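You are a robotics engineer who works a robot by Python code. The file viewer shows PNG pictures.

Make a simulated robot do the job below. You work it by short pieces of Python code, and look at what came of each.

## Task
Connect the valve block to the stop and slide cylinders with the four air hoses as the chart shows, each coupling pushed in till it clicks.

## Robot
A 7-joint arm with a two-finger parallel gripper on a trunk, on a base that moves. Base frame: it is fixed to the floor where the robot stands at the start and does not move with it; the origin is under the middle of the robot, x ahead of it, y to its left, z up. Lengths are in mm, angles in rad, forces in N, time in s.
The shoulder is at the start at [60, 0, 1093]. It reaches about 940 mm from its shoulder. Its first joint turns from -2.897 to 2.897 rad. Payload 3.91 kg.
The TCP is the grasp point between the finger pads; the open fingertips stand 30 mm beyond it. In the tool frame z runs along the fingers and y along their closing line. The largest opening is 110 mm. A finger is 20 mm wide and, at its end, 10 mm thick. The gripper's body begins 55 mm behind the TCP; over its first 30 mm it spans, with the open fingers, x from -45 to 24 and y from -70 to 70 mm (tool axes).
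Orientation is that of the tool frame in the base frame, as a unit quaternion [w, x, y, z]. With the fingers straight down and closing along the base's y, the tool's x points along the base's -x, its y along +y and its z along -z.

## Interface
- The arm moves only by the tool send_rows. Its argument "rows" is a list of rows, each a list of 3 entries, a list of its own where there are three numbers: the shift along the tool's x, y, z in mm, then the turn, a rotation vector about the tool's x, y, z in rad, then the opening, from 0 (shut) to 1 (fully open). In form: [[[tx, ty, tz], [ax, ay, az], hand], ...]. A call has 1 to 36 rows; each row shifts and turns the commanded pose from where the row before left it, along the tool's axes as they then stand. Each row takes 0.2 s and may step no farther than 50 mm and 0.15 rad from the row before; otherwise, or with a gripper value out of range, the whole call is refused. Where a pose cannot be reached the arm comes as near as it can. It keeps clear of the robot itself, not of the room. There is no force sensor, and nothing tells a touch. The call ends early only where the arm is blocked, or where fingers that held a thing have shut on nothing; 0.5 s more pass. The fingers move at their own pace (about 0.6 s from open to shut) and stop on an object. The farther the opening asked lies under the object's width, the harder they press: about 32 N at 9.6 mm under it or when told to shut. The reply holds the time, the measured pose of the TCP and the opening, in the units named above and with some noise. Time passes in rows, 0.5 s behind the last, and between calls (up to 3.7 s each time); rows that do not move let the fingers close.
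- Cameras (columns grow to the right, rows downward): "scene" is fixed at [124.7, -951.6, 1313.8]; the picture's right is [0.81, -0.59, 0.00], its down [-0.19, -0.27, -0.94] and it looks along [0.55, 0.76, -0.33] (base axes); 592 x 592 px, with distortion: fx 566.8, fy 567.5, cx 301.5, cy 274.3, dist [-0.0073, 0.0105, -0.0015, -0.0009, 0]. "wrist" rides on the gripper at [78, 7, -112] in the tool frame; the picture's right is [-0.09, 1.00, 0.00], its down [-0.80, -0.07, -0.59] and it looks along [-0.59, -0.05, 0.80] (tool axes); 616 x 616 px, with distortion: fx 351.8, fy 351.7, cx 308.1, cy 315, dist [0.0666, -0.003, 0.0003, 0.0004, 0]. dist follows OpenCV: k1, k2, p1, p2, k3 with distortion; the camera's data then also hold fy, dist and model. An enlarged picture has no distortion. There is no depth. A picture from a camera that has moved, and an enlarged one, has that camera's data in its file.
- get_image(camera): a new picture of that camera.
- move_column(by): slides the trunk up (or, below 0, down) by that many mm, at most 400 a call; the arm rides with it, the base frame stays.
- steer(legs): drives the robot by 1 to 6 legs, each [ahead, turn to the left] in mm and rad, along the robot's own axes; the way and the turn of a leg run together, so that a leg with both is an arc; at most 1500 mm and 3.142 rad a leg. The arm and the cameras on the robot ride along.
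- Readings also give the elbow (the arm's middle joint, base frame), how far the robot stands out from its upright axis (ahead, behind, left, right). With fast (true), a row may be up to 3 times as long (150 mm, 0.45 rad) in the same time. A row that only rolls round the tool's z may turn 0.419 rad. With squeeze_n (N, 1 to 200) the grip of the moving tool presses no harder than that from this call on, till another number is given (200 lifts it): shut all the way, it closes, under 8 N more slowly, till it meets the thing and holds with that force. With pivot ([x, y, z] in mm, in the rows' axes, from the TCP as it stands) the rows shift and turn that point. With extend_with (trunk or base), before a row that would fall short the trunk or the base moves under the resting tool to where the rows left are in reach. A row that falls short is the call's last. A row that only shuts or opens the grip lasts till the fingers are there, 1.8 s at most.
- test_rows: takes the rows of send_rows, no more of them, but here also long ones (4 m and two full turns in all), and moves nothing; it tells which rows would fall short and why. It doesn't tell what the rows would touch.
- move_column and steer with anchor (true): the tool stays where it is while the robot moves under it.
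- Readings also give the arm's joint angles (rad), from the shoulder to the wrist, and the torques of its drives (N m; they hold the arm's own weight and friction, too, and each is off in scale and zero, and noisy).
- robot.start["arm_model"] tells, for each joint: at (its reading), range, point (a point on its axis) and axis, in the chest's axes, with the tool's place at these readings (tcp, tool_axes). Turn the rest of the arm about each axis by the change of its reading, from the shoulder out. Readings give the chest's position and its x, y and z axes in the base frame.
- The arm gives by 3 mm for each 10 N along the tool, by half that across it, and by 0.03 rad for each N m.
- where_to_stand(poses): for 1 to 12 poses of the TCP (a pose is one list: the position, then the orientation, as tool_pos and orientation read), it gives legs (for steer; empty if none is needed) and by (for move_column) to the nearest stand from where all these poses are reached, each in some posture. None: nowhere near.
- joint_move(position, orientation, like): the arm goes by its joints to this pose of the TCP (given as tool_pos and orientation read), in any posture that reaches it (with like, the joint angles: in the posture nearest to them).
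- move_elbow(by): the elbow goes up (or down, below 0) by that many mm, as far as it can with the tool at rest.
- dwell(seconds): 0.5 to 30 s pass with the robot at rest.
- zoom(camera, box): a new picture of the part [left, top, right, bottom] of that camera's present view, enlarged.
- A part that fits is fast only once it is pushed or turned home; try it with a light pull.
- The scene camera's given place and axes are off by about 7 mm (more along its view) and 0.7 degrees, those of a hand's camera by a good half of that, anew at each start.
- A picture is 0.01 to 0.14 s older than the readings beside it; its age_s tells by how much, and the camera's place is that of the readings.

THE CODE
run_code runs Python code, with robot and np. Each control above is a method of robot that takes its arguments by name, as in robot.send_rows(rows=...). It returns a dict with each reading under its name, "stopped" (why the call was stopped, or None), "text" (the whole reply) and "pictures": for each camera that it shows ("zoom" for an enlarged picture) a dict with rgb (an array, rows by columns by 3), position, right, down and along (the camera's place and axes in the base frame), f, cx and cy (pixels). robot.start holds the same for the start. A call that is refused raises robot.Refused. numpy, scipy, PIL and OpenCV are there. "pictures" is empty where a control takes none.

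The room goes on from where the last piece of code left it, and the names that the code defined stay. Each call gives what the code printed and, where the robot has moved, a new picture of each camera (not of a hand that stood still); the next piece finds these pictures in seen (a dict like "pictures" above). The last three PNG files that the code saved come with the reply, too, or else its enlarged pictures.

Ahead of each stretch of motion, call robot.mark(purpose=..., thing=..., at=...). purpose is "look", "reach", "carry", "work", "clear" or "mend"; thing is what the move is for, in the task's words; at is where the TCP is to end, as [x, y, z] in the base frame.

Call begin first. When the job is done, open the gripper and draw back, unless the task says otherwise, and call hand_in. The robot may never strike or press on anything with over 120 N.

Request:
begin()

```text
The code runs in /workdir/runs/start0.
time_s: 0.0
tool_pos: [193.1, -277.9, 1238.5]
orientation: [0.0, 0.0, 1.0, 0.0]
gripper_width: 110.2
joint angles: [0.305, -0.279, -0.646, 1.972, -0.169, 1.396, -0.902]
joint torques: [0.06, -1.52, 1.59, -9.79, 0.02, 0.03, -0.01]
elbow: [-20.8, 0.4, 1467.1]
trunk travel left (down, up): [-538.0, 72.0]
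robot x, y, heading: [0.1, 2.8, -0.0]
stands out: [250.0, 250.0, 258.0, 349.0]
chest position: [0.0, 1.1, 1093.1]
chest axes: [[1.0, 0.0, 0.0], [0.0, 1.0, 0.0], [0.0, 0.0, 1.0]]
at 0 s; pictures: scene, wrist
```

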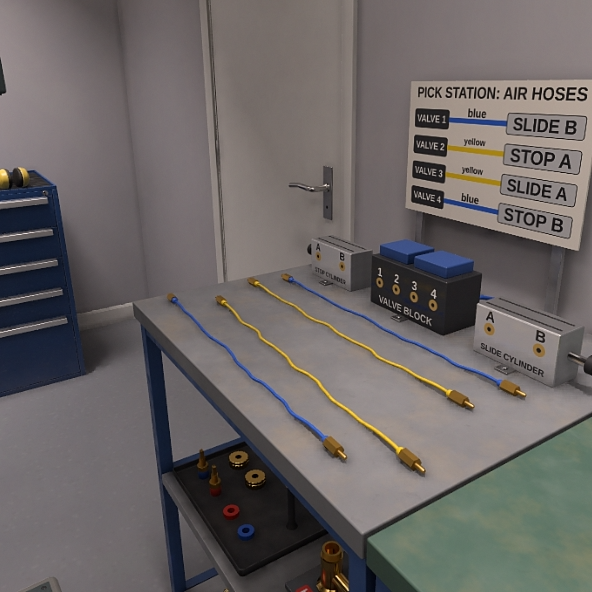

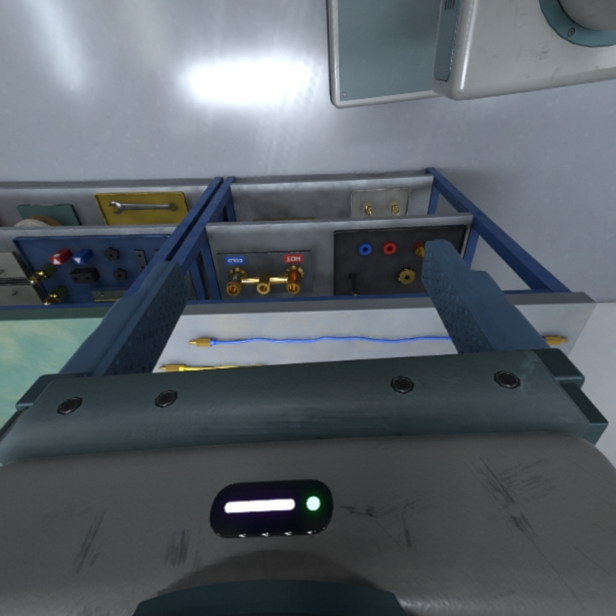

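```python
print(robot.start.keys())
for k,v in robot.start.items():
    if k!='pictures': print(k,v)
for c,p in robot.start['pictures'].items():
    print(c,{k:v for k,v in p.items() if k!='rgb'})
z1=robot.zoom(camera='scene',box=[400,70,592,262])
z2=robot.zoom(camera='scene',box=[290,220,490,420])
z3=robot.zoom(camera='scene',box=[140,200,592,592])
print(z1['text'],{k:v for k,v in z1['pictures']['zoom'].items() if k!='rgb'})
```

```text
dict_keys(['stopped', 'text', 'time_s', 'tool_pos', 'orientation', 'gripper_width', 'joint angles', 'joint torques', 'elbow', 'trunk travel left (down, up)', 'robot x, y, heading', 'stands out', 'chest position', 'chest axes', 'pictures', 'arm_model'])
stopped None
text time_s: 0.0
tool_pos: [193.1, -277.9, 1238.5]
orientation: [0.0, 0.0, 1.0, 0.0]
gripper_width: 110.2
joint angles: [0.305, -0.279, -0.646, 1.972, -0.169, 1.396, -0.902]
joint torques: [0.06, -1.52, 1.59, -9.79, 0.02, 0.03, -0.01]
elbow: [-20.8, 0.4, 1467.1]
trunk travel left (down, up): [-538.0, 72.0]
robot x, y, heading: [0.1, 2.8, -0.0]
stands out: [250.0, 250.0, 258.0, 349.0]
chest position: [0.0, 1.1, 1093.1]
chest axes: [[1.0, 0.0, 0.0], [0.0, 1.0, 0.0], [0.0, 0.0, 1.0]]
time_s 0.0
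tool_pos [193.1, -277.9, 1238.5]
orientation [0.0, 0.0, 1.0, 0.0]
gripper_width 110.2
joint angles [0.305, -0.279, -0.646, 1.972, -0.169, 1.396, -0.902]
joint torques [0.06, -1.52, 1.59, -9.79, 0.02, 0.03, -0.01]
elbow [-20.8, 0.4, 1467.1]
trunk travel left (down, up) [-538.0, 72.0]
robot x, y, heading [0.1, 2.8, -0.0]
stands out [250.0, 250.0, 258.0, 349.0]
chest position [0.0, 1.1, 1093.1]
chest axes [[1.0, 0.0, 0.0], [0.0, 1.0, 0.0], [0.0, 0.0, 1.0]]
arm_model {'at': [0.30561, -0.27925, -0.64595, 1.9724, -0.1693, 1.39696, -0.90303], 'range': [[-2.86234, 2.86234], [-1.46608, 2.05949], [-2.56563, 2.56563], [0.03491, 2.56563], [-2.86234, 2.86234], [-2.00713, 2.00713], [-3.00197, 3.00197]], 'point': [[60.0, 0.0, -159.9], [60.0, 0.0, 0.1], [30.1, 9.4, 109.6], [-19.0, 1.1, 373.7], [48.3, -94.6, 391.0], [193.4, -278.6, 349.7], [193.4, -278.6, 279.7]], 'axis': [[0.0, 0.0, -1.0], [0.3009, 0.9537, 0.0], [-0.2629, 0.0829, 0.9613], [0.7921, 0.5874, 0.1659], [0.6098, -0.7734, -0.1732], [0.7853, 0.6192, 0.0], [-0.0001, 0.0002, -1.0]], 'slides': [False, False, False, False, False, False, False], 'tcp': [193.4, -278.6, 144.7], 'tool_axes': [[-1.0, 0.0001, 0.0001], [0.0001, 1.0, 0.0002], [-0.0001, 0.0002, -1.0]]}
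scene {'position': array([ 124.7, -951.6, 1313.8]), 'right': array([ 0.81  , -0.5864,  0.    ]), 'down': array([-0.193 , -0.2667, -0.9443]), 'along': array([ 0.5537,  0.7649, -0.3292]), 'f': 566.8, 'cx': 301.5, 'cy': 274.3, 'fy': 567.5, 'dist': array([-0.0073,  0.0105, -0.0015, -0.0009,  0.    ]), 'model': 'radial', 'age_s': 0.094}
wrist {'position': array([ 115.8, -269.8, 1350.2]), 'right': array([ 0.0889,  0.996 , -0.0016]), 'down': array([ 0.801 , -0.0705,  0.5944]), 'along': array([ 0.5919, -0.0541, -0.8041]), 'f': 351.8, 'cx': 308.1, 'cy': 315.0, 'fy': 351.7, 'dist': array([ 0.0666, -0.003 ,  0.0003,  0.0004,  0.    ]), 'model': 'radial', 'age_s': 0.095}
3.07 times; it has an f, cx and cy of its own {'position': array([ 124.7, -951.6, 1313.8]), 'right': array([ 0.81  , -0.5864,  0.    ]), 'down': array([-0.193 , -0.2667, -0.9443]), 'along': array([ 0.5537,  0.7649, -0.3292]), 'f': 1741.3, 'cx': -302.9, 'cy': 627.9, 'age_s': 0.094}
at 0 s; pictures: 002_zoom.png, 003_zoom.png, 004_zoom.png
```

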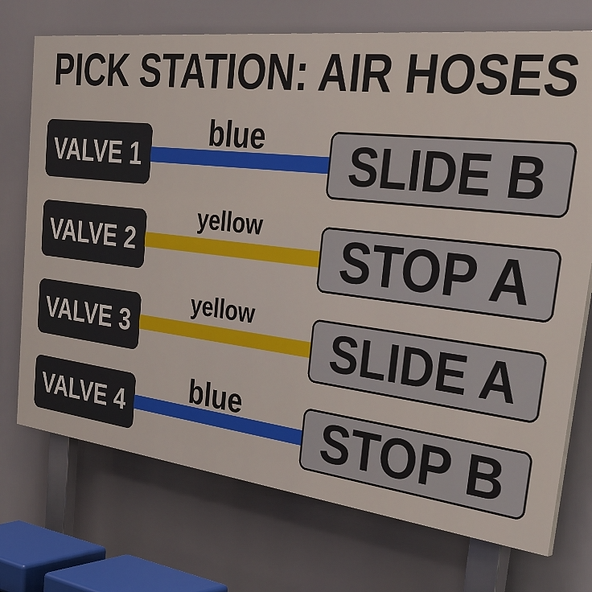

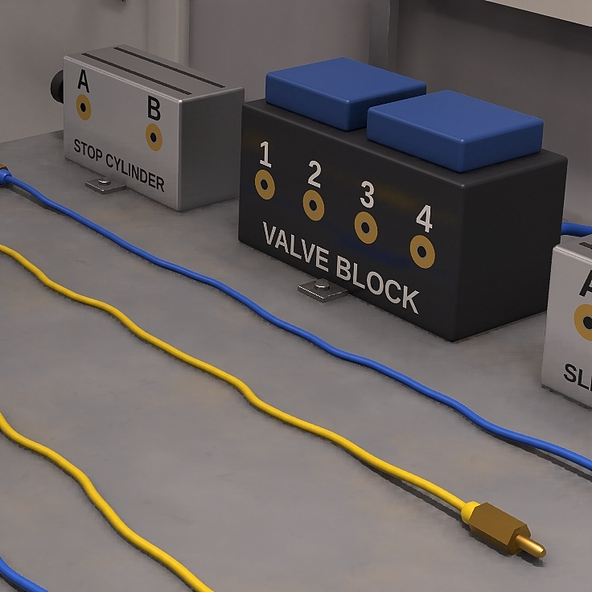

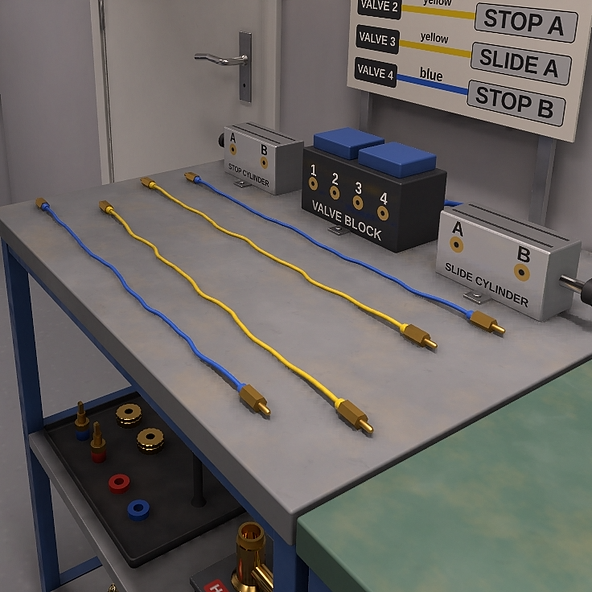

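```python
import cv2
from PIL import Image
from scipy.spatial.transform import Rotation as Rot
def Z(cam,box):
    return robot.zoom(camera=cam,box=[int(round(b)) for b in box])['pictures']['zoom']
def ray(p,u,v):
    if 'dist' in p and p.get('dist') is not None:
        K=np.array([[p['f'],0,p['cx']],[0,p.get('fy',p['f']),p['cy']],[0,0,1.]])
        x,y=cv2.undistortPoints(np.array([[[u,v]]],float),K,np.array(p['dist'],float))[0,0]
    else:
        x=(u-p['cx'])/p['f'];y=(v-p['cy'])/p.get('fy',p['f'])
    d=x*p['right']+y*p['down']+p['along']
    return np.array(p['position'],float),d/np.linalg.norm(d)
def onz(p,u,v,z):
    o,d=ray(p,u,v);return o+d*(z-o[2])/d[2]
def onx(p,u,v,x):
    o,d=ray(p,u,v);return o+d*(x-o[0])/d[0]
def tri(rs):
    A=np.zeros((3,3));b=np.zeros(3)
    for o,d in rs:
        M=np.eye(3)-np.outer(d,d);A+=M;b+=M@o
    X=np.linalg.solve(A,b)
    return X,[float(np.linalg.norm(np.cross(X-o,d))) for o,d in rs]
def proj(p,X):
    v=np.array(X,float)-p['position'];x=v@p['right']/(v@p['along']);y=v@p['down']/(v@p['along'])
    if 'dist' in p and p.get('dist') is not None:
        k1,k2,p1,p2,k3=p['dist'];r2=x*x+y*y;g=1+k1*r2+k2*r2*r2+k3*r2**3
        x,y=x*g+2*p1*x*y+p2*(r2+2*x*x),y*g+p1*(r2+2*y*y)+2*p2*x*y
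    return np.array([p['cx']+p['f']*x,p['cy']+p.get('fy',p['f'])*y])
np.set_printoptions(precision=2,suppress=True,linewidth=150)
zA=Z('scene',[310,420,370,480])
zB=Z('wrist',[140,300,240,400])
zC=Z('wrist',[510,280,610,380])
```

```text
at 0 s; pictures: 005_zoom.png, 006_zoom.png, 007_zoom.png
```

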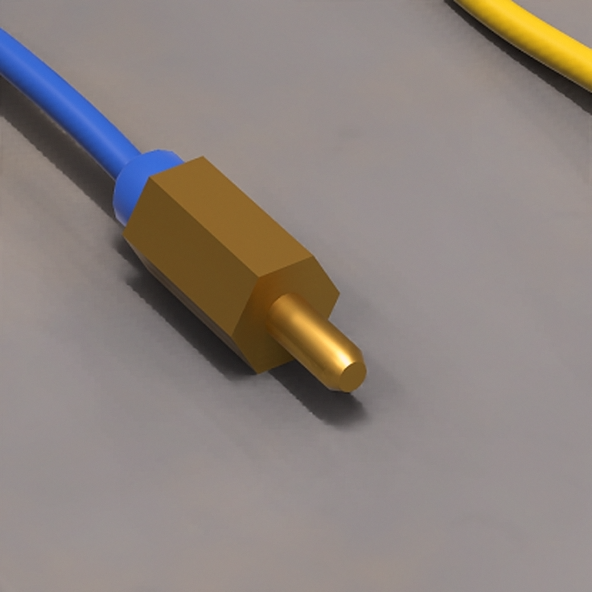

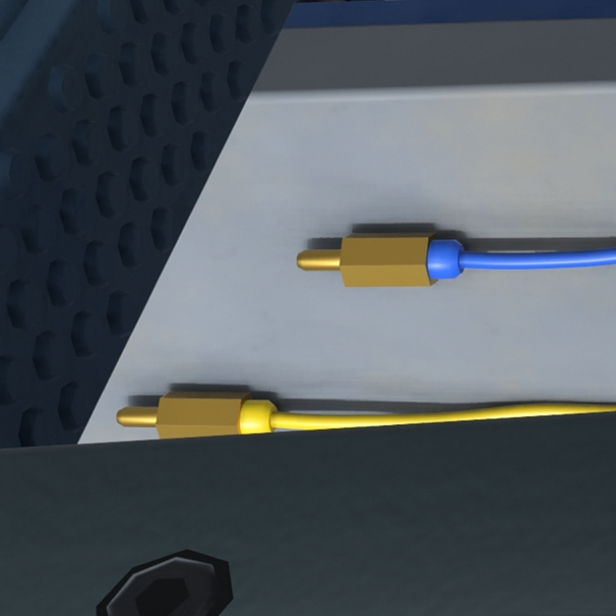

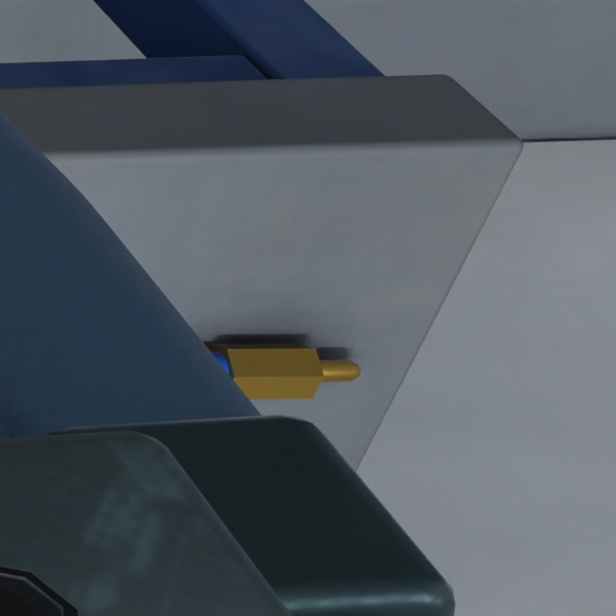

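```python
S0=robot.start['pictures']['scene'];W0=robot.start['pictures']['wrist']
print('tip blue near',tri([ray(zA,353,377),ray(zB,297,260)]))
print('hex front top near',tri([ray(zA,259,277),ray(zB,340,263)]))
print('hex back top near',tri([ray(zA,150,178),ray(zB,427,261)]))
print('corner',tri([ray(S0,133,303),ray(zC,522,143)]))
zD=Z('scene',[150,260,240,350])
zE=Z('scene',[225,240,315,330])
zF=Z('scene',[385,350,535,500])
```

```text
tip blue near (array([ 505.9 , -516.82,  876.33]), [0.16411611044872695, 0.16411611044872398])
hex front top near (array([ 502.95, -501.63,  882.97]), [0.4291250316371212, 0.42912503163698595])
hex back top near (array([ 504.86, -477.08,  882.54]), [0.5310985572725345, 0.531098557272683])
corner (array([491.58, 164.98, 859.85]), [1.5400189732869216, 1.5400189732869014])
at 0 s; pictures: 008_zoom.png, 009_zoom.png, 010_zoom.png
```

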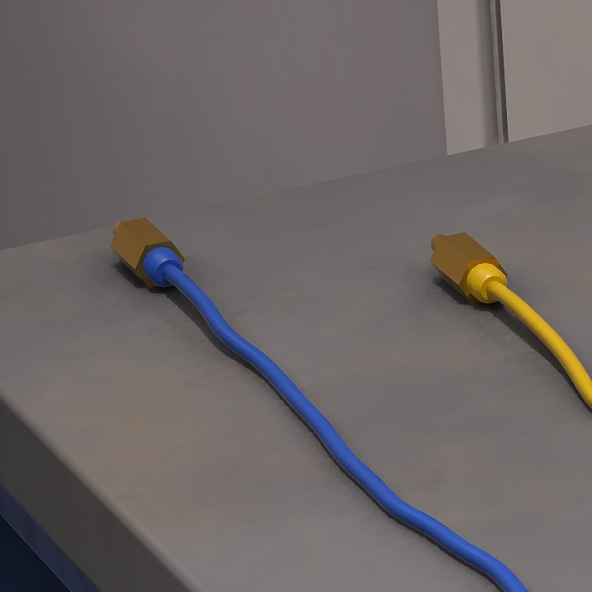

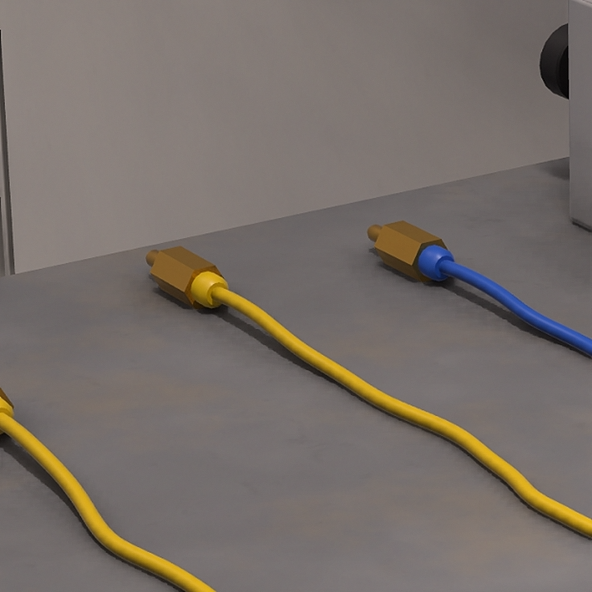

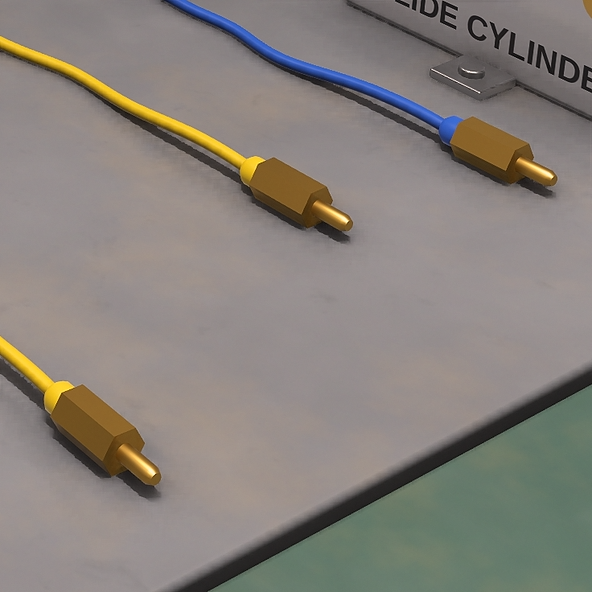

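```python
zt=868
for n,p,a,b in [('B1 near',zA,(353,377),(135,175)),('Y1 near',zF,(156,478),(52,392)),('Y2 near',zF,(350,225),(246,166)),('B2 near',zF,(554,180),(443,127)),
  ('B1 far',zD,(118,227),(168,269)),('Y1 far',zD,(436,242),(494,288)),('Y2 far',zE,(150,257),(218,293)),('B2 far',zE,(371,232),(446,267))]:
    print(n,onz(p,*a,zt+7),onz(p,*b,zt+7))
print('corners',onz(S0,133,303,zt),onz(S0,364,535,zt),onz(S0,591,412,zt),onz(S0,305,264,zt))
zS=Z('scene',[295,215,385,305])
zV=Z('scene',[360,225,490,355])
zL=Z('scene',[462,280,592,410])
```

```text
B1 near [ 507.28 -515.39  875.  ] [ 511.04 -466.75  875.  ]
Y1 near [ 566.52 -588.67  875.  ] [ 571.   -540.73  875.  ]
Y2 near [ 726.41 -534.48  875.  ] [ 727.74 -485.84  875.  ]
B2 near [ 812.54 -559.42  875.  ] [ 812.06 -511.41  875.  ]
B1 far [555.1  128.86 875.  ] [553.05  85.31 875.  ]
Y1 far [632.41  56.52 875.  ] [628.62  11.06 875.  ]
Y2 far [743.38 113.25 875.  ] [743.44  68.39 875.  ]
B2 far [820.64  89.9  875.  ] [821.18  44.23 875.  ]
corners [483.06 142.74 868.  ] [ 448.02 -615.13  868.  ] [ 859.23 -633.41  868.  ] [927.84 142.85 868.  ]
at 0 s; pictures: 011_zoom.png, 012_zoom.png, 013_zoom.png
```

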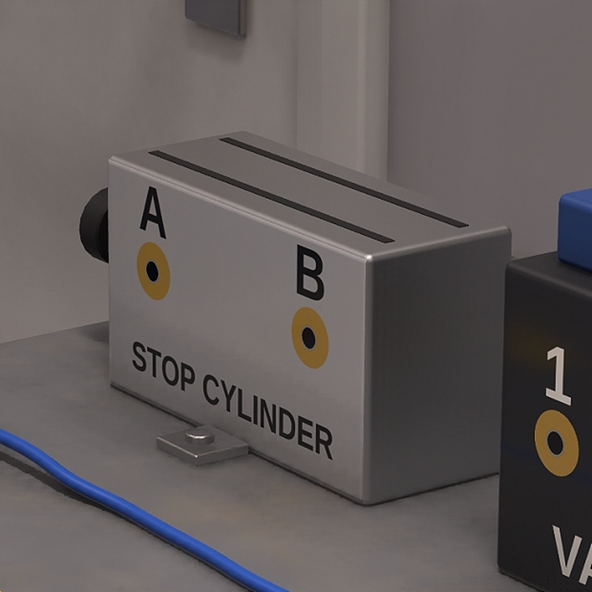

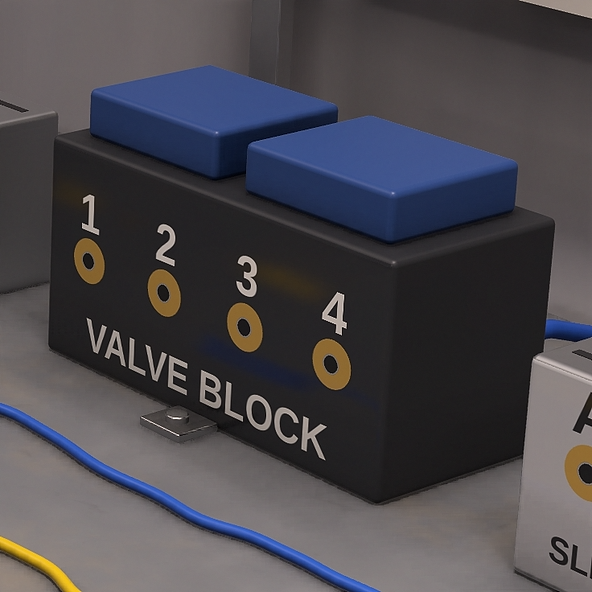

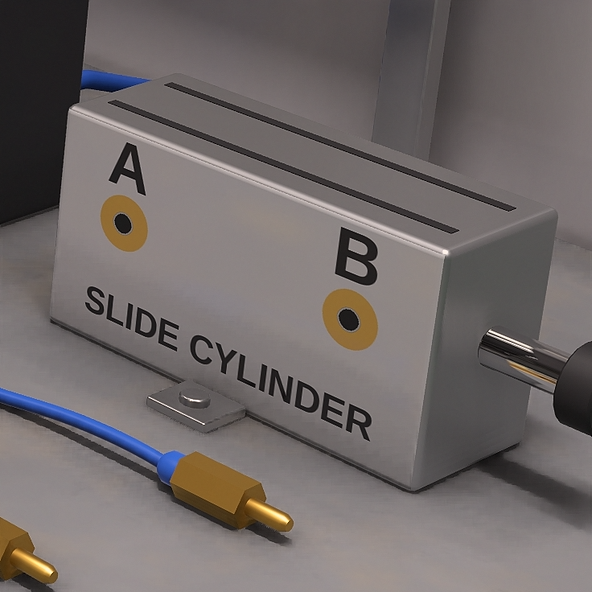

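```python
def onplane(p,u,v,P0,n):
    o,d=ray(p,u,v);return o+d*((np.array(P0)-o)@n)/(d@n)
scene_px={'StA':(zS,152.5,271),'StB':(zS,308.5,338),'V1':(zV,88.5,260.5),'V2':(zV,163.5,293),'V3':(zV,244.5,327),'V4':(zV,331,363.5),'SlA':(zL,123,223.5),'SlB':(zL,349,319.5)}
for nm,p,a,b,ports,top in [('stop',zS,(110,386),(366,505),['StA','StB'],(369,256)),('valve',zV,(48,348),(378,503),['V1','V2','V3','V4'],(394,263)),('slide',zL,(50,320),(413,492),['SlA','SlB'],(446,252))]:
    A=onz(p,*a,zt);B=onz(p,*b,zt);t=(A-B)/np.linalg.norm(A-B);n=np.array([t[1],-t[0],0])
    print(nm,A,B,np.linalg.norm(A-B),'normal',n,np.degrees(np.arctan2(n[1],n[0])),'top',onplane(p,*top,A,n))
    for q in ports: print('  ',q,onplane(*scene_px[q],A,n))
print('chart',[onx(S0,u,v,1020) for u,v in [(405,208),(580,251),(411,82)]])
print('blue tops',onx(zV,390,197,910))
```

```text
stop [896.67  73.1  868.  ] [893.27 -73.89 868.  ] 147.03672378051888 normal [ 1.   -0.02  0.  ] -1.3271081771885762 top [893.32 -71.55 954.39]
   StA [896.09  47.69 918.48]
   StB [894.03 -41.19 917.81]
valve [ 889.91 -141.96  868.  ] [ 884.35 -342.95  868.  ] 201.0700326725983 normal [ 1.   -0.03  0.  ] -1.5848305963985254 top [ 884.43 -340.11  969.72]
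   V1 [ 889.24 -166.44  918.44]
   V2 [ 887.89 -214.93  918.04]
   V3 [ 886.54 -263.82  918.12]
   V4 [ 885.2  -312.48  918.12]
slide [ 880.06 -413.    868.  ] [ 875.25 -565.21  868.  ] 152.27770524087526 normal [ 1.   -0.03  0.  ] -1.808961298575504 top [ 875.33 -562.88  955.45]
   SlA [ 879.2  -440.17  918.68]
   SlB [ 876.26 -533.24  918.7 ]
chart [array([1020.  ,  -99.96, 1043.18]), array([1020.  , -497.7 , 1042.83]), array([1020.  ,  -95.37, 1302.98])]
blue tops [ 910.   -314.6   984.82]
at 0 s; pictures: none, as the robot has not moved
```

```python
from scipy.optimize import least_squares
AM=robot.start['arm_model']
q_at=np.array(AM['at']);q_rng=np.array(AM['range']);Jp=np.array(AM['point']);Ja=np.array(AM['axis']);Ja/=np.linalg.norm(Ja,axis=1)[:,None]
def fk(q):
    R=np.eye(3);t=np.zeros(3);pts=[];axs=[]
    for i in range(7):
        pts.append(R@Jp[i]+t);axs.append(R@Ja[i])
        Ri=Rot.from_rotvec(Ja[i]*(q[i]-q_at[i])).as_matrix();ti=Jp[i]-Ri@Jp[i]
        t=R@ti+t;R=R@Ri
    return R@np.array(AM['tcp'])+t,R@np.array(AM['tool_axes']).T,np.array(pts),np.array(axs)
def q2R(q): return Rot.from_quat([q[1],q[2],q[3],q[0]]).as_matrix()
def R2q(R):
    x,y,z,w=Rot.from_matrix(R).as_quat();return [float(w),float(x),float(y),float(z)]
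def toolR(yaw,tilt):
    a=np.array([np.cos(yaw),np.sin(yaw),0]);u=np.array([0,0,1.])
    z=a*np.sin(tilt)-u*np.cos(tilt);x=-a*np.cos(tilt)-u*np.sin(tilt)
    return np.column_stack([x,np.cross(z,x),z])
def ik(p,R,q0):
    def f(q):
        P,Rq,_,_=fk(q)
        return np.r_[P-p,300*Rot.from_matrix(Rq@R.T).as_rotvec(),0.5*(q-q0)]
    s=least_squares(f,np.clip(q0,q_rng[:,0]+.01,q_rng[:,1]-.01),bounds=(q_rng[:,0],q_rng[:,1]))
    return s.x,np.linalg.norm(s.fun[:6])
T=np.radians(15)
poses={'B2f':([820,60,900],np.pi/2),'B2n':([812,-528,900],-np.pi/2),'Y2f':([743,85,900],np.pi/2),'Y2n':([727,-503,900],-np.pi/2),'Y1f':([630,28,900],np.pi/2),'Y1n':([569,-558,900],-np.pi/2),'B1f':([554,100,900],np.pi/2),'B1n':([509,-485,900],-np.pi/2),
'StA':([880,48,942],0),'V2':([870,-215,942],0),'SlB':([860,-533,942],0)}
for st in [(165,-200,1093),(165,-230,1093),(140,-230,1093)]:
    print(st)
    for n,(p,y) in poses.items():
        q,e=ik(np.array(p)-st,toolR(y,T),q_at);print('  ',n,q,round(e,1))
r=robot.where_to_stand(poses=[list(map(float,p))+R2q(toolR(y,T)) for p,y in poses.values()]);print(r['text'])
zf=Z('wrist',[400,220,616,436])
zg=Z('wrist',[0,240,216,456])
print([onz(W0,u,v,z) for u,v,z in [(333,106,200),(333,106,300),(450,98,500)]])
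```

```text
(165, -200, 1093)
   B2f [-0.24  0.96  0.17  1.29  0.15  0.83 -1.34] 0.0
   B2n [ 0.1   1.1  -0.66  1.18  0.44  0.89  0.89] 0.0
   Y2f [-0.27  0.82  0.23  1.58  0.12  0.65 -1.25] 0.0
   Y2n [-0.02  0.94 -0.74  1.61  0.55  0.69  0.72] 0.0
   Y1f [-0.11  0.62  0.37  2.06  0.08  0.39 -1.25] 0.0
   Y1n [ 0.16  0.75 -0.72  2.    0.67  0.44  0.28] 0.0
   B1f [-0.34  0.57  0.36  2.16  0.06  0.28 -1.  ] 0.0
   B1n [ 0.06  0.6  -0.72  2.3   0.76  0.26  0.18] 0.0
   StA [-0.57  0.97 -0.35  1.16  0.25  0.81  0.25] 0.0
   V2 [-0.15  0.81 -0.27  1.46  0.34  0.65 -0.26] 0.0
   SlB [ 0.43  1.01 -0.2   1.03  0.38  0.9  -0.72] 0.0
(165, -230, 1093)
   B2f [-0.29  0.98  0.16  1.23  0.15  0.85 -1.29] 0.0
   B2n [ 0.03  1.08 -0.68  1.25  0.46  0.87  0.91] 0.0
   Y2f [-0.33  0.85  0.21  1.52  0.12  0.67 -1.2 ] 0.0
   Y2n [-0.09  0.92 -0.75  1.66  0.55  0.68  0.75] 0.0
   Y1f [-0.19  0.64  0.34  2.02  0.09  0.4  -1.19] 0.0
   Y1n [ 0.08  0.73 -0.74  2.06  0.69  0.41  0.3 ] 0.0
   B1f [-0.43  0.6   0.32  2.1   0.07  0.31 -0.95] 0.0
   B1n [-0.03  0.59 -0.74  2.36  0.78  0.24  0.22] 0.0
   StA [-0.6   1.01 -0.35  1.08  0.24  0.85  0.31] 0.0
   V2 [-0.21  0.81 -0.28  1.46  0.33  0.65 -0.2 ] 0.0
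   SlB [ 0.38  0.97 -0.2   1.13  0.38  0.85 -0.7 ] 0.0
(140, -230, 1093)
   B2f [-0.3   1.05  0.13  1.09  0.16  0.92 -1.3 ] 0.0
   B2n [ 0.06  1.12 -0.66  1.12  0.42  0.94  0.97] 0.0
   Y2f [-0.33  0.89  0.19  1.42  0.13  0.73 -1.22] 0.0
   Y2n [-0.08  0.96 -0.74  1.57  0.53  0.73  0.81] 0.0
   Y1f [-0.19  0.67  0.32  1.94  0.09  0.45 -1.22] 0.0
   Y1n [ 0.06  0.77 -0.75  1.99  0.67  0.46  0.37] 0.0
   B1f [-0.41  0.62  0.31  2.03  0.08  0.35 -0.99] 0.0
   B1n [-0.08  0.63 -0.77  2.3   0.76  0.29  0.3 ] 0.0
   StA [-0.56  1.08 -0.34  0.92  0.23  0.93  0.31] 0.0
   V2 [-0.19  0.87 -0.28  1.34  0.32  0.71 -0.18] 0.0
   SlB [ 0.37  1.04 -0.2   0.98  0.37  0.92 -0.65] 0.0
legs: [[0.0, -0.983], [270.4, 0.0], [0.0, 0.983]]
by: 0.0
[array([ 248.14, -214.06,  200.  ]), array([ 236.63, -218.9 ,  300.  ]), array([224.35,   6.34, 500.  ])]
at 0 s; pictures: scene, wrist, 015_zoom.png, 016_zoom.png
```

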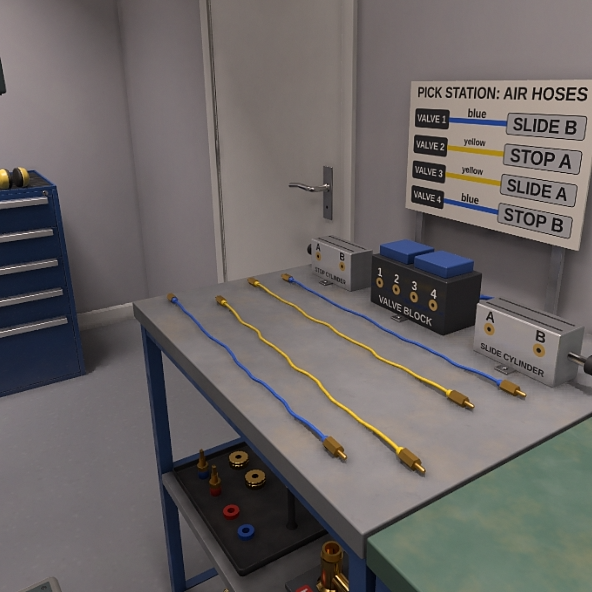

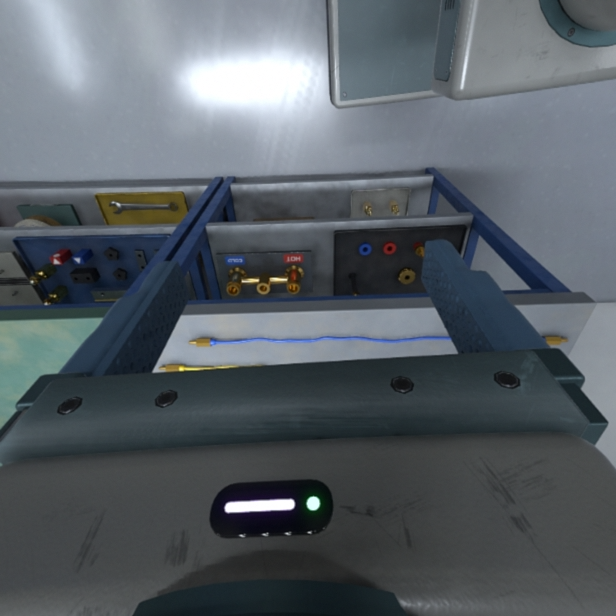

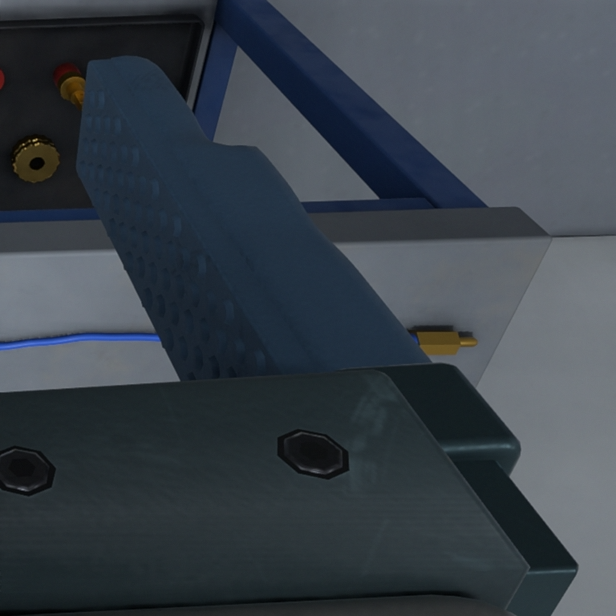

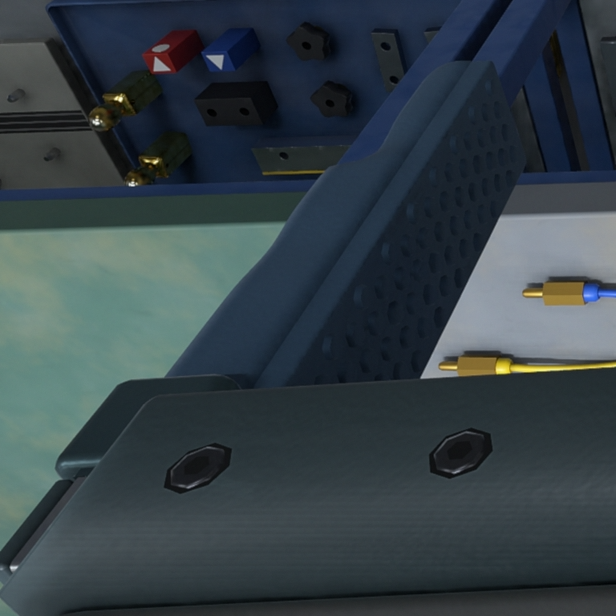

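```python
def camtool(p,r):
    R=q2R(r['orientation']);t=np.array(r['tool_pos'])
    q=dict(p);q['position']=R.T@(p['position']-t)
    for k in('right','down','along'):q[k]=R.T@p[k]
    return q
for p in (zf,zg): print({k:v for k,v in camtool(p,robot.start).items() if k!='rgb'})
f_=camtool(zf,robot.start);g_=camtool(zg,robot.start)
ny=np.array([0,1.,0])
for uv in [(88,61),(77,168),(180,380),(283,374)]: print(onplane(f_,*uv,[0,55,0],ny))
for uv in [(493,62),(527,168),(420,378),(285,385)]: print(onplane(g_,*uv,[0,-55,0],ny))
nz=np.array([0,0,1.])
print([onplane(f_,*uv,[0,0,-55],nz) for uv in [(385,370),(455,365)]],[onplane(g_,*uv,[0,0,-55],nz) for uv in [(155,396),(120,382)]])
nx=np.array([1.,0,0])
print([onplane(f_,*uv,[10,0,0],nx) for uv in [(160,68),(215,143),(256,147),(325,240),(420,345)]])
for i in range(4):
    r=robot.get_image(camera='wrist');print(r.keys(),r['text'],r['pictures']['wrist']['position'],r['pictures']['wrist']['along'].tolist())
```

```text
{'position': array([  77.3,    8.1, -111.7]), 'right': array([-0.09,  1.  ,  0.  ]), 'down': array([-0.8 , -0.07, -0.59]), 'along': array([-0.59, -0.05,  0.8 ]), 'f': 1013.8, 'cx': -246.9, 'cy': 271.3, 'age_s': 0.095}
{'position': array([  77.3,    8.1, -111.7]), 'right': array([-0.09,  1.  ,  0.  ]), 'down': array([-0.8 , -0.07, -0.59]), 'along': array([-0.59, -0.05,  0.8 ]), 'f': 1015.0, 'cx': 864.2, 'cy': 214.9, 'age_s': 0.095}
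[ 3.58 55.   38.6 ]
[-15.82  55.    37.87]
[-16.46  55.   -14.55]
[  3.84  55.   -35.66]
[  9.4  -55.    26.51]
[ -9.54 -55.    25.67]
[ -8.51 -55.   -22.6 ]
[ 10.11 -55.   -41.71]
[array([ 22.26,  50.58, -55.  ]), array([ 22.32,  55.63, -55.  ])] [array([ 22.57, -53.94, -55.  ]), array([ 24.34, -55.91, -55.  ])]
[array([10.  , 59.96, 21.46]), array([10.  , 59.88, -0.17]), array([10.  , 64.24, -1.85]), array([ 10.  ,  63.69, -21.94]), array([ 10.  ,  64.7 , -39.33])]
dict_keys(['stopped', 'text', 'taken', 'pictures']) taken [ 115.8 -269.8 1350.2] [0.5919, -0.0541, -0.8041]
dict_keys(['stopped', 'text', 'taken', 'pictures']) taken [ 115.8 -269.8 1350.2] [0.5919, -0.0541, -0.8041]
dict_keys(['stopped', 'text', 'taken', 'pictures']) taken [ 115.8 -269.8 1350.2] [0.5919, -0.0541, -0.8041]
dict_keys(['stopped', 'text', 'taken', 'pictures']) taken [ 115.8 -269.8 1350.2] [0.5919, -0.0541, -0.8041]
at 0 s; pictures: none, as the robot has not moved
```

```python
robot.mark(purpose='reach',thing='blue air hose',at=[353,-498,1238])
r=robot.steer(legs=[[0,-1.3],[130,0],[169,1.3]]);print(r['text']);last=r
```

```text
time_s: 7.8
tool_pos: [355.9, -497.5, 1238.5]
orientation: [0.0, -0.003, 1.0, -0.001]
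gripper_width: 110.2
joint angles: [0.305, -0.281, -0.646, 1.974, -0.169, 1.398, -0.902]
joint torques: [0.15, -1.56, 1.42, -9.6, 0.13, 0.01, -0.07]
elbow: [142.9, -222.1, 1466.8]
trunk travel left (down, up): [-538.0, 72.0]
robot x, y, heading: [157.7, -219.5, 0.008]
stands out: [256.0, 259.0, 258.0, 348.0]
chest position: [161.9, -221.1, 1094.2]
chest axes: [[1.0, 0.0092, 0.0003], [-0.0092, 1.0, 0.0], [-0.0003, 0.0, 1.0]]
at 8 s; pictures: scene, wrist
```

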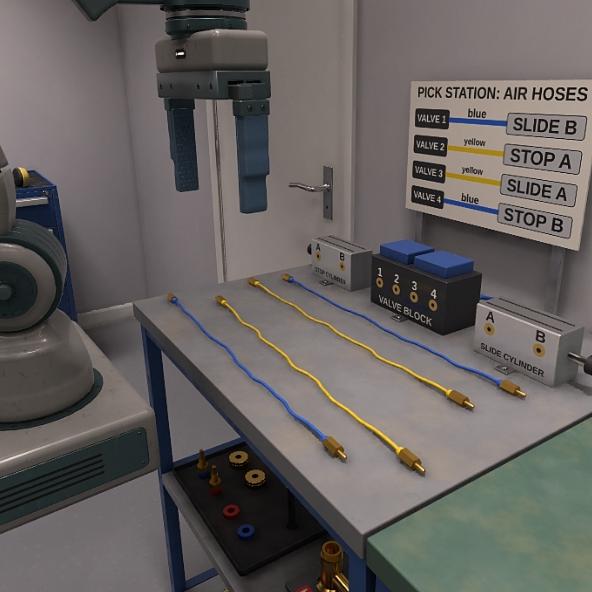

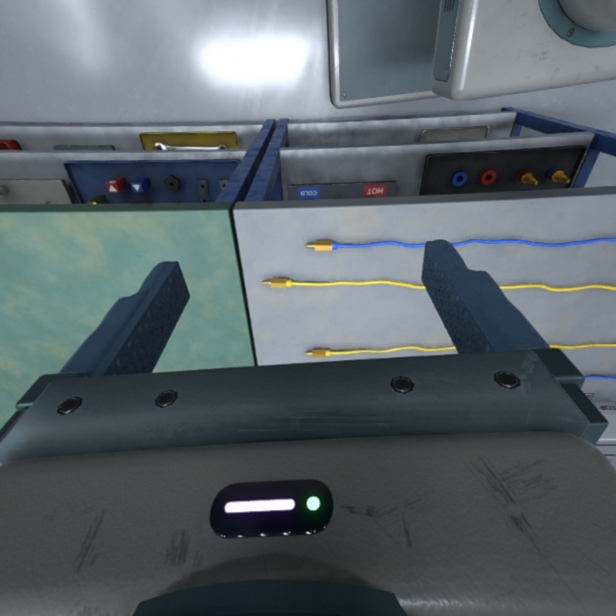

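```python
r1=last;W1=seen['wrist'];S1=seen['scene']
print({k:v for k,v in camtool(W1,r1).items() if k!='rgb'})
a1=Z('scene',[160,110,280,230])
a2=Z('wrist',[225,190,355,320])
a3=Z('wrist',[270,290,374,394])
```

```text
{'position': array([  76.75,    8.34, -111.22]), 'right': array([-0.08,  1.  , -0.  ]), 'down': array([-0.8 , -0.07, -0.59]), 'along': array([-0.59, -0.05,  0.8 ]), 'f': 351.8, 'cx': 308.1, 'cy': 315.0, 'fy': 351.7, 'dist': array([ 0.07, -0.  ,  0.  ,  0.  ,  0.  ]), 'model': 'radial', 'age_s': 0.105}
at 8 s; pictures: 024_zoom.png, 025_zoom.png, 026_zoom.png
```

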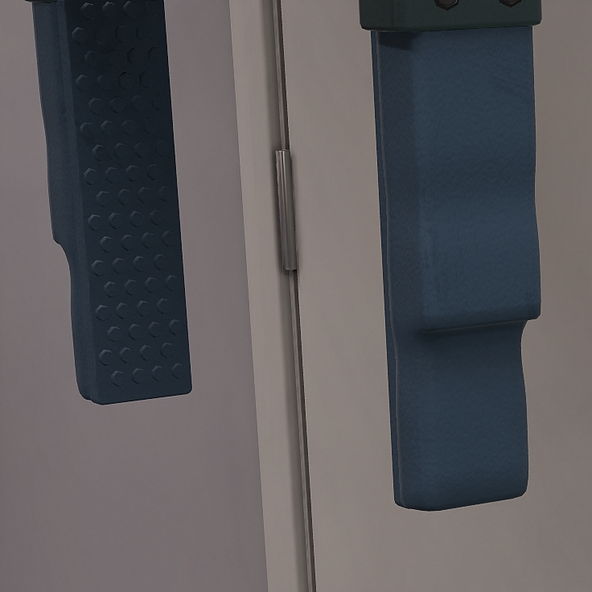

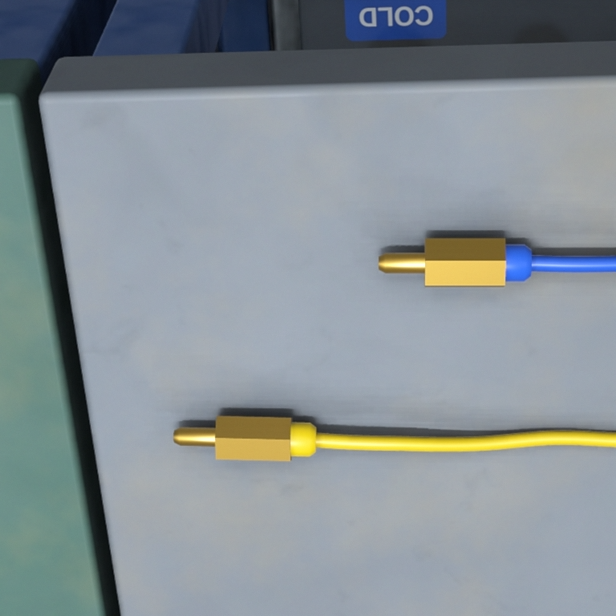

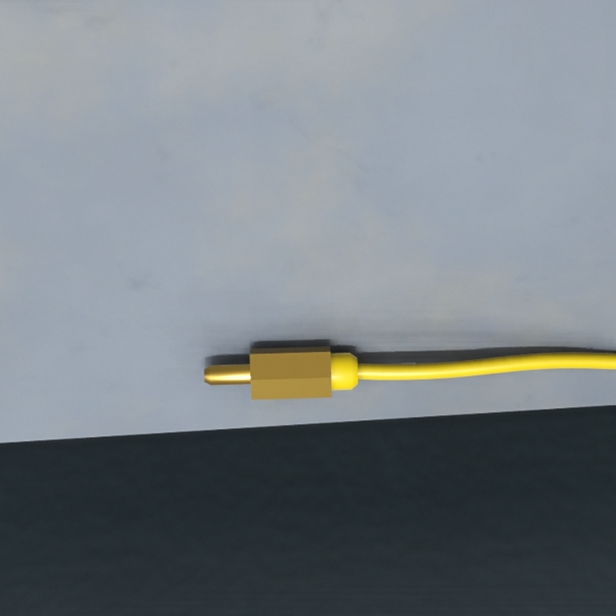

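```python
a4=Z('wrist',[115,235,219,339])
a5=Z('wrist',[400,220,504,324])
a6=Z('scene',[100,0,330,230])
```

```text
at 8 s; pictures: 027_zoom.png, 028_zoom.png, 029_zoom.png
```

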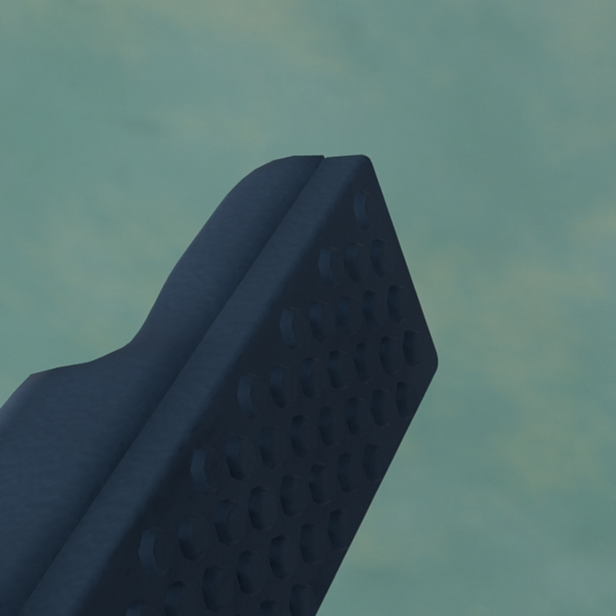

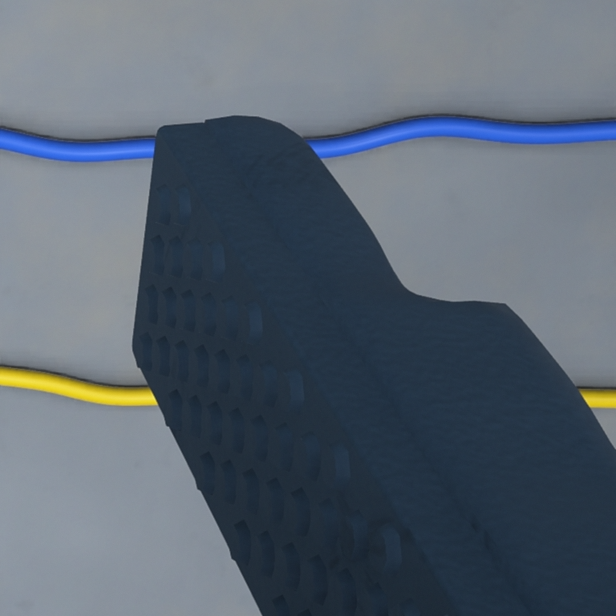

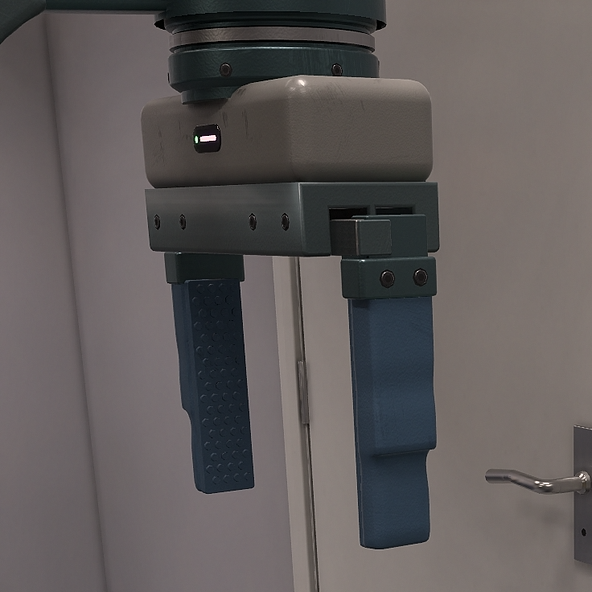

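```python
def camR(p):
    M=np.column_stack([p['right'],p['down'],p['along']]);U,_,Vt=np.linalg.svd(M);return U@Vt
C0R=camR(camtool(W0,robot.start));C0t=np.array([77.3,7.9,-111.6])
def hand(p):
    R=camR(p)@C0R.T;return np.array(p['position'])-R@C0t,R
def isscene(p): return np.linalg.norm(p['position']-S0['position'])<1
CAL={'s':np.zeros(6),'w':np.zeros(6)}
def fixcam(p,cal=None,dev=np.zeros(6)):
    cal=cal or CAL;q=dict(p)
    if isscene(p):
        R=Rot.from_rotvec(cal['s'][3:]).as_matrix()@camR(p);t=p['position']+cal['s'][:3]
    else:
        th,Rh=hand(p);Rh=Rot.from_rotvec(dev[3:]).as_matrix()@Rh;th=th+dev[:3]
        R=Rh@Rot.from_rotvec(cal['w'][3:]).as_matrix()@C0R;t=th+Rh@(C0t+cal['w'][:3])
    q['position']=t;q['right'],q['down'],q['along']=R.T
    return q
def intool(p,cal=None):
    cal=cal or CAL;q=dict(p);R=Rot.from_rotvec(cal['w'][3:]).as_matrix()@C0R
    q['position']=C0t+cal['w'][:3];q['right'],q['down'],q['along']=R.T;return q
OBS=[]   # (name,pic,u,v,sigma)
TOBS=[]  # (tool point,pic,wristpic,u,v,sigma)
def ob(n,p,u,v,s=1.5): OBS.append((n,p,u,v,s))
ob('B1n_f',zA,259,277);ob('B1n_f',zB,340,263);ob('B1n_f',a2,425,260.5)
ob('B1n_b',zA,150,178);ob('B1n_b',zB,427,261);ob('B1n_b',a2,505.5,260.5)
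ob('B1n_f2',zA,314,256);ob('B1n_f2',zB,345,287);ob('B1n_f2',a2,426,285.5)
ob('B1n_b2',zA,203,156);ob('B1n_b2',zB,431,286);ob('B1n_b2',a2,505,285.5)
ob('Y1n_f',zF,112,437,1);ob('Y1n_f',zB,157,419);ob('Y1n_f',a2,215,437)
ob('Y1n_f2',zF,134,428,1);ob('Y1n_f2',a2,216.5,459.5)
ob('Y1n_b2',zF,85,384,1);ob('Y1n_b2',a2,291,461)
ob('Y2n_f2',zF,327,186,1);ob('Y2n_f2',a3,251.5,399.5)
ob('Y2n_b2',zF,277,156,1);ob('Y2n_b2',a3,331,397.5)
ob('B1f_f',zD,122,221);ob('B1f_f',zC,323,376)
ob('B1f_f2',zD,146,217);ob('B1f_f2',zC,313,398)
ob('B1f_b',zD,146,246);ob('B1f_b',zC,233,377)
ob('cornerL',S0,133,303,1);ob('cornerL',zC,522,143,3)
ob('cornerR',S0,363,535,1.5);ob('cornerR',a2,40,95,3)
for P,p,u,v in [([10,-55,30],a4,370,153),([-10,-55,30],a4,439,364),([10,55,30],a5,157,125),([-10,55,30],a5,132,349),([10,55,30],a1,100,405),([-10,55,30],a1,192,392),([10,-55,30],a1,395,505)]:
    TOBS.append((np.array(P,float),p,W1,u,v,3))
PTS={}
def shotkey(p): return None if isscene(p) else tuple(np.round(p['position'],1))
EXTRA=[]
def ba(verbose=True,sp=0.4,sr=0.0015):
    global CAL,PTS,DEV
    names=sorted({o[0] for o in OBS});names=[n for n in names if len({shotkey(o[1]) for o in OBS if o[0]==n})>1]
    O=[o for o in OBS if o[0] in names]
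    shots=sorted(({shotkey(o[1]) for o in O}|{shotkey(t[2]) for t in TOBS})-{None})
    X0=[PTS.get(n,tri([ray(fixcam(o[1]),o[2],o[3]) for o in O if o[0]==n])[0]) for n in names]
    sc=np.array([1,1,1,1e-3,1e-3,1e-3])
    def un(x):
        cal={'s':x[:6]*sc,'w':x[6:12]*sc};dev={k:x[12+6*i:18+6*i]*sc for i,k in enumerate(shots)};dev[None]=np.zeros(6)
        return cal,dev,dict(zip(names,x[12+6*len(shots):].reshape(-1,3)))
    keys=[shotkey(o[1]) for o in O];rep={k:o[1] for k,o in zip(keys,O)}
    def f(x):
        cal,dev,P=un(x);res=[]
        cams={k:fixcam(p,cal,dev[k]) for k,p in rep.items()}
        for (n,p,u,v,s),k in zip(O,keys):
            c=dict(p);c.update({j:cams[k][j] for j in('position','right','down','along')})
            res+=list((proj(c,P[n])-[u,v])/s)
        for Pt,p,w,u,v,s in TOBS:
            if isscene(p):
                th,Rh=hand(w);d=dev[shotkey(w)]
                res+=list((proj(fixcam(p,cal),th+d[:3]+Rot.from_rotvec(d[3:]).apply(Rh@Pt))-[u,v])/s)
            else: res+=list((proj(intool(p,cal),Pt)-[u,v])/s)
        for e in EXTRA: res+=list(e(P))
        res+=list(cal['s']/[6,6,6,.009,.009,.009])+list(cal['w']/[3,3,3,.006,.006,.006])
        for k in shots: res+=list(dev[k]/[sp,sp,sp,sr,sr,sr])
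        return np.array(res)
    s=least_squares(f,np.r_[CAL['s']/sc,CAL['w']/sc,np.zeros(6*len(shots)),np.ravel(X0)],max_nfev=15,method='trf')
    CAL,DEV,PTS=un(s.x);sd=np.sqrt(np.diag(np.linalg.inv(s.jac.T@s.jac)))
    print('cost',s.cost,'n',len(s.fun)-len(s.x));print('scene',s.x[:6],'+-',sd[:6]);print('wrist',s.x[6:12],'+-',sd[6:12])
    if verbose:
        for k in shots: print('  dev',DEV[k]/sc)
        for n,e in zip(names,sd[12+6*len(shots):].reshape(-1,3)): print(' ',n,PTS[n],'+-',e)
    rr=s.fun[:2*(len(O)+len(TOBS))].reshape(-1,2)
    for o,e in zip(O+TOBS,rr):
        if np.abs(e).max()>2: print('  big',o[0],o[-3:],e)
ba()
print(hand(W0)[0],robot.start['tool_pos'],hand(W1)[0],r1['tool_pos'])
```

```text
cost 21.03860376315868 n 38
scene [ 7.97 17.58 -7.18  9.41  6.31  2.89] +- [1.8  2.5  2.11 3.36 4.85 3.28]
wrist [ 2.79  2.17 -1.58 -1.18 -2.08 -0.82] +- [0.63 0.89 0.47 4.37 4.24 2.72]
  dev [-0.06  0.07 -0.05 -0.03  0.38  0.65]
  dev [ 0.03 -0.15  0.09 -0.18 -0.37 -0.73]
  B1f_b [543.85  95.56 889.52] +- [4.07 5.29 4.15]
  B1f_f [546.29 120.37 889.31] +- [4.26 5.71 4.31]
  B1f_f2 [554.51 120.52 888.88] +- [4.33 5.73 4.34]
  B1n_b [ 496.54 -470.45  892.13] +- [1.85 1.78 2.52]
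  B1n_b2 [ 504.48 -471.14  892.55] +- [1.88 1.79 2.56]
  B1n_f [ 494.46 -494.48  892.58] +- [1.84 1.75 2.55]
  B1n_f2 [ 502.6  -495.11  892.56] +- [1.87 1.76 2.59]
  Y1n_b2 [ 562.34 -542.78  891.91] +- [2.25 1.83 2.99]
  Y1n_f [ 550.29 -565.54  892.19] +- [2.16 1.78 2.99]
  Y1n_f2 [ 558.74 -566.37  892.22] +- [2.22 1.78 2.99]
  Y2n_b2 [ 713.28 -489.69  891.73] +- [3.62 2.33 3.9 ]
  Y2n_f2 [ 711.47 -513.45  891.9 ] +- [3.56 2.23 3.87]
  cornerL [484.34 161.58 870.87] +- [4.56 6.91 5.45]
  cornerR [ 441.44 -602.72  876.13] +- [2.04 1.77 3.2 ]
[ 193.1 -277.7 1238.6] [193.1, -277.9, 1238.5] [ 356.51 -496.35 1238.11] [355.9, -497.5, 1238.5]
at 8 s; pictures: none, as the robot has not moved
```

```python
from scipy.spatial.transform import Slerp
from scipy.interpolate import PchipInterpolator
CMD={'p':(hand(W1)[0]+np.array(r1['tool_pos']))/2,'R':hand(W1)[1],'g':1.0}
def mkrows(seq):
    p,R=CMD['p'],CMD['R'];rows=[]
    for P,Q,g in seq:
        rows.append([[float(x) for x in R.T@(P-p)],[float(x) for x in Rot.from_matrix(R.T@Q).as_rotvec()],float(np.clip(g,0,1))]);p,R=P,Q
    return rows
def path(wps,step=42,astep=0.135,nmin=2):
    W=[(CMD['p'],CMD['R'],CMD['g'])]
    for p,R,g in wps: W.append((np.array(p,float),W[-1][1] if R is None else R,W[-1][2] if g is None else g))
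    s=[0]
    for a,b in zip(W,W[1:]): s.append(s[-1]+max(np.linalg.norm(a[0]-b[0])/step,Rot.from_matrix(a[1].T@b[1]).magnitude()/astep,1e-3))
    s=np.array(s);fp=PchipInterpolator(s,np.array([w[0] for w in W]));fr=Slerp(s,Rot.from_matrix([w[1] for w in W]))
    u=np.linspace(0,s[-1],400);P=fp(u);Rr=fr(u)
    c=np.r_[0,np.cumsum(np.maximum(np.linalg.norm(np.diff(P,axis=0),axis=1)/step,(Rr[:-1].inv()*Rr[1:]).magnitude()/astep)+1e-9)]
    n=nmin
    while True:
        w=np.ones(n)
        if n>=3: w[0]=0.55;w[-1]=0.4
        if n>=5: w[-2]=0.8
        if w.sum()>=c[-1]: break
        n+=1
    uu=np.clip(np.interp(np.cumsum(w)/w.sum()*c[-1],c,u),0,s[-1])
    return [(fp(x),fr(x).as_matrix(),np.interp(x,s,[w[2] for w in W])) for x in uu]
LOG=[]
def ypr(R):
    a=-R[:,0];yaw=np.arctan2(-R[0,1],R[1,1]);return np.degrees([yaw,np.arcsin(a[2]),np.arcsin(R[2,1])])
def run(seq,**kw):
    global last
    r=robot.send_rows(rows=mkrows(seq),**kw);last=r
    CMD['p'],CMD['R'],CMD['g']=np.array(seq[-1][0]),seq[-1][1],seq[-1][2]
    LOG.append((dict(CMD),r))
    print('t',r['time_s'],'rows',len(seq),'stopped',r['stopped'],'cmd',CMD['p'],ypr(CMD['R']),'meas-cmd',np.array(r['tool_pos'])-CMD['p'],ypr(q2R(r['orientation']))-ypr(CMD['R']),'w',r['gripper_width'])
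    if 'wrist' in r['pictures']:
        t,R=hand(r['pictures']['wrist']);print('   cam-cmd',t-CMD['p'],ypr(R)-ypr(CMD['R']))
    print('   q',r['joint angles'],'tau',r['joint torques'],'chest',r['chest position'],'elbow',r['elbow'])
    if r['stopped']: print(r['text'])
    return r
def mark(purpose,thing,at): robot.mark(purpose=purpose,thing=thing,at=[float(round(x,1)) for x in at])
yw=np.radians(-94)
seq=path([([709,-488,975],toolR(yw,T),0.36)])
print(robot.test_rows(rows=mkrows(seq))['text'])
mark('reach','yellow air hose coupling',seq[-1][0]);r=run(seq)
```

```text
every row is in reach
t 11.2 rows 14 stopped None cmd [ 709. -488.  975.] [-94.  15.   0.] meas-cmd [ 2.5 -1.9 -0.8] [-0.23  0.14 -0.42] w 39.1
   q [0.033, 0.695, -0.552, 1.677, 0.136, 0.756, 1.101] tau [0.49, -14.51, -3.95, -7.65, -0.24, -0.16, -0.04] chest [162.3, -221.2, 1094.2] elbow [490.5, -245.6, 1363.9]
at 11 s; pictures: scene, wrist
```

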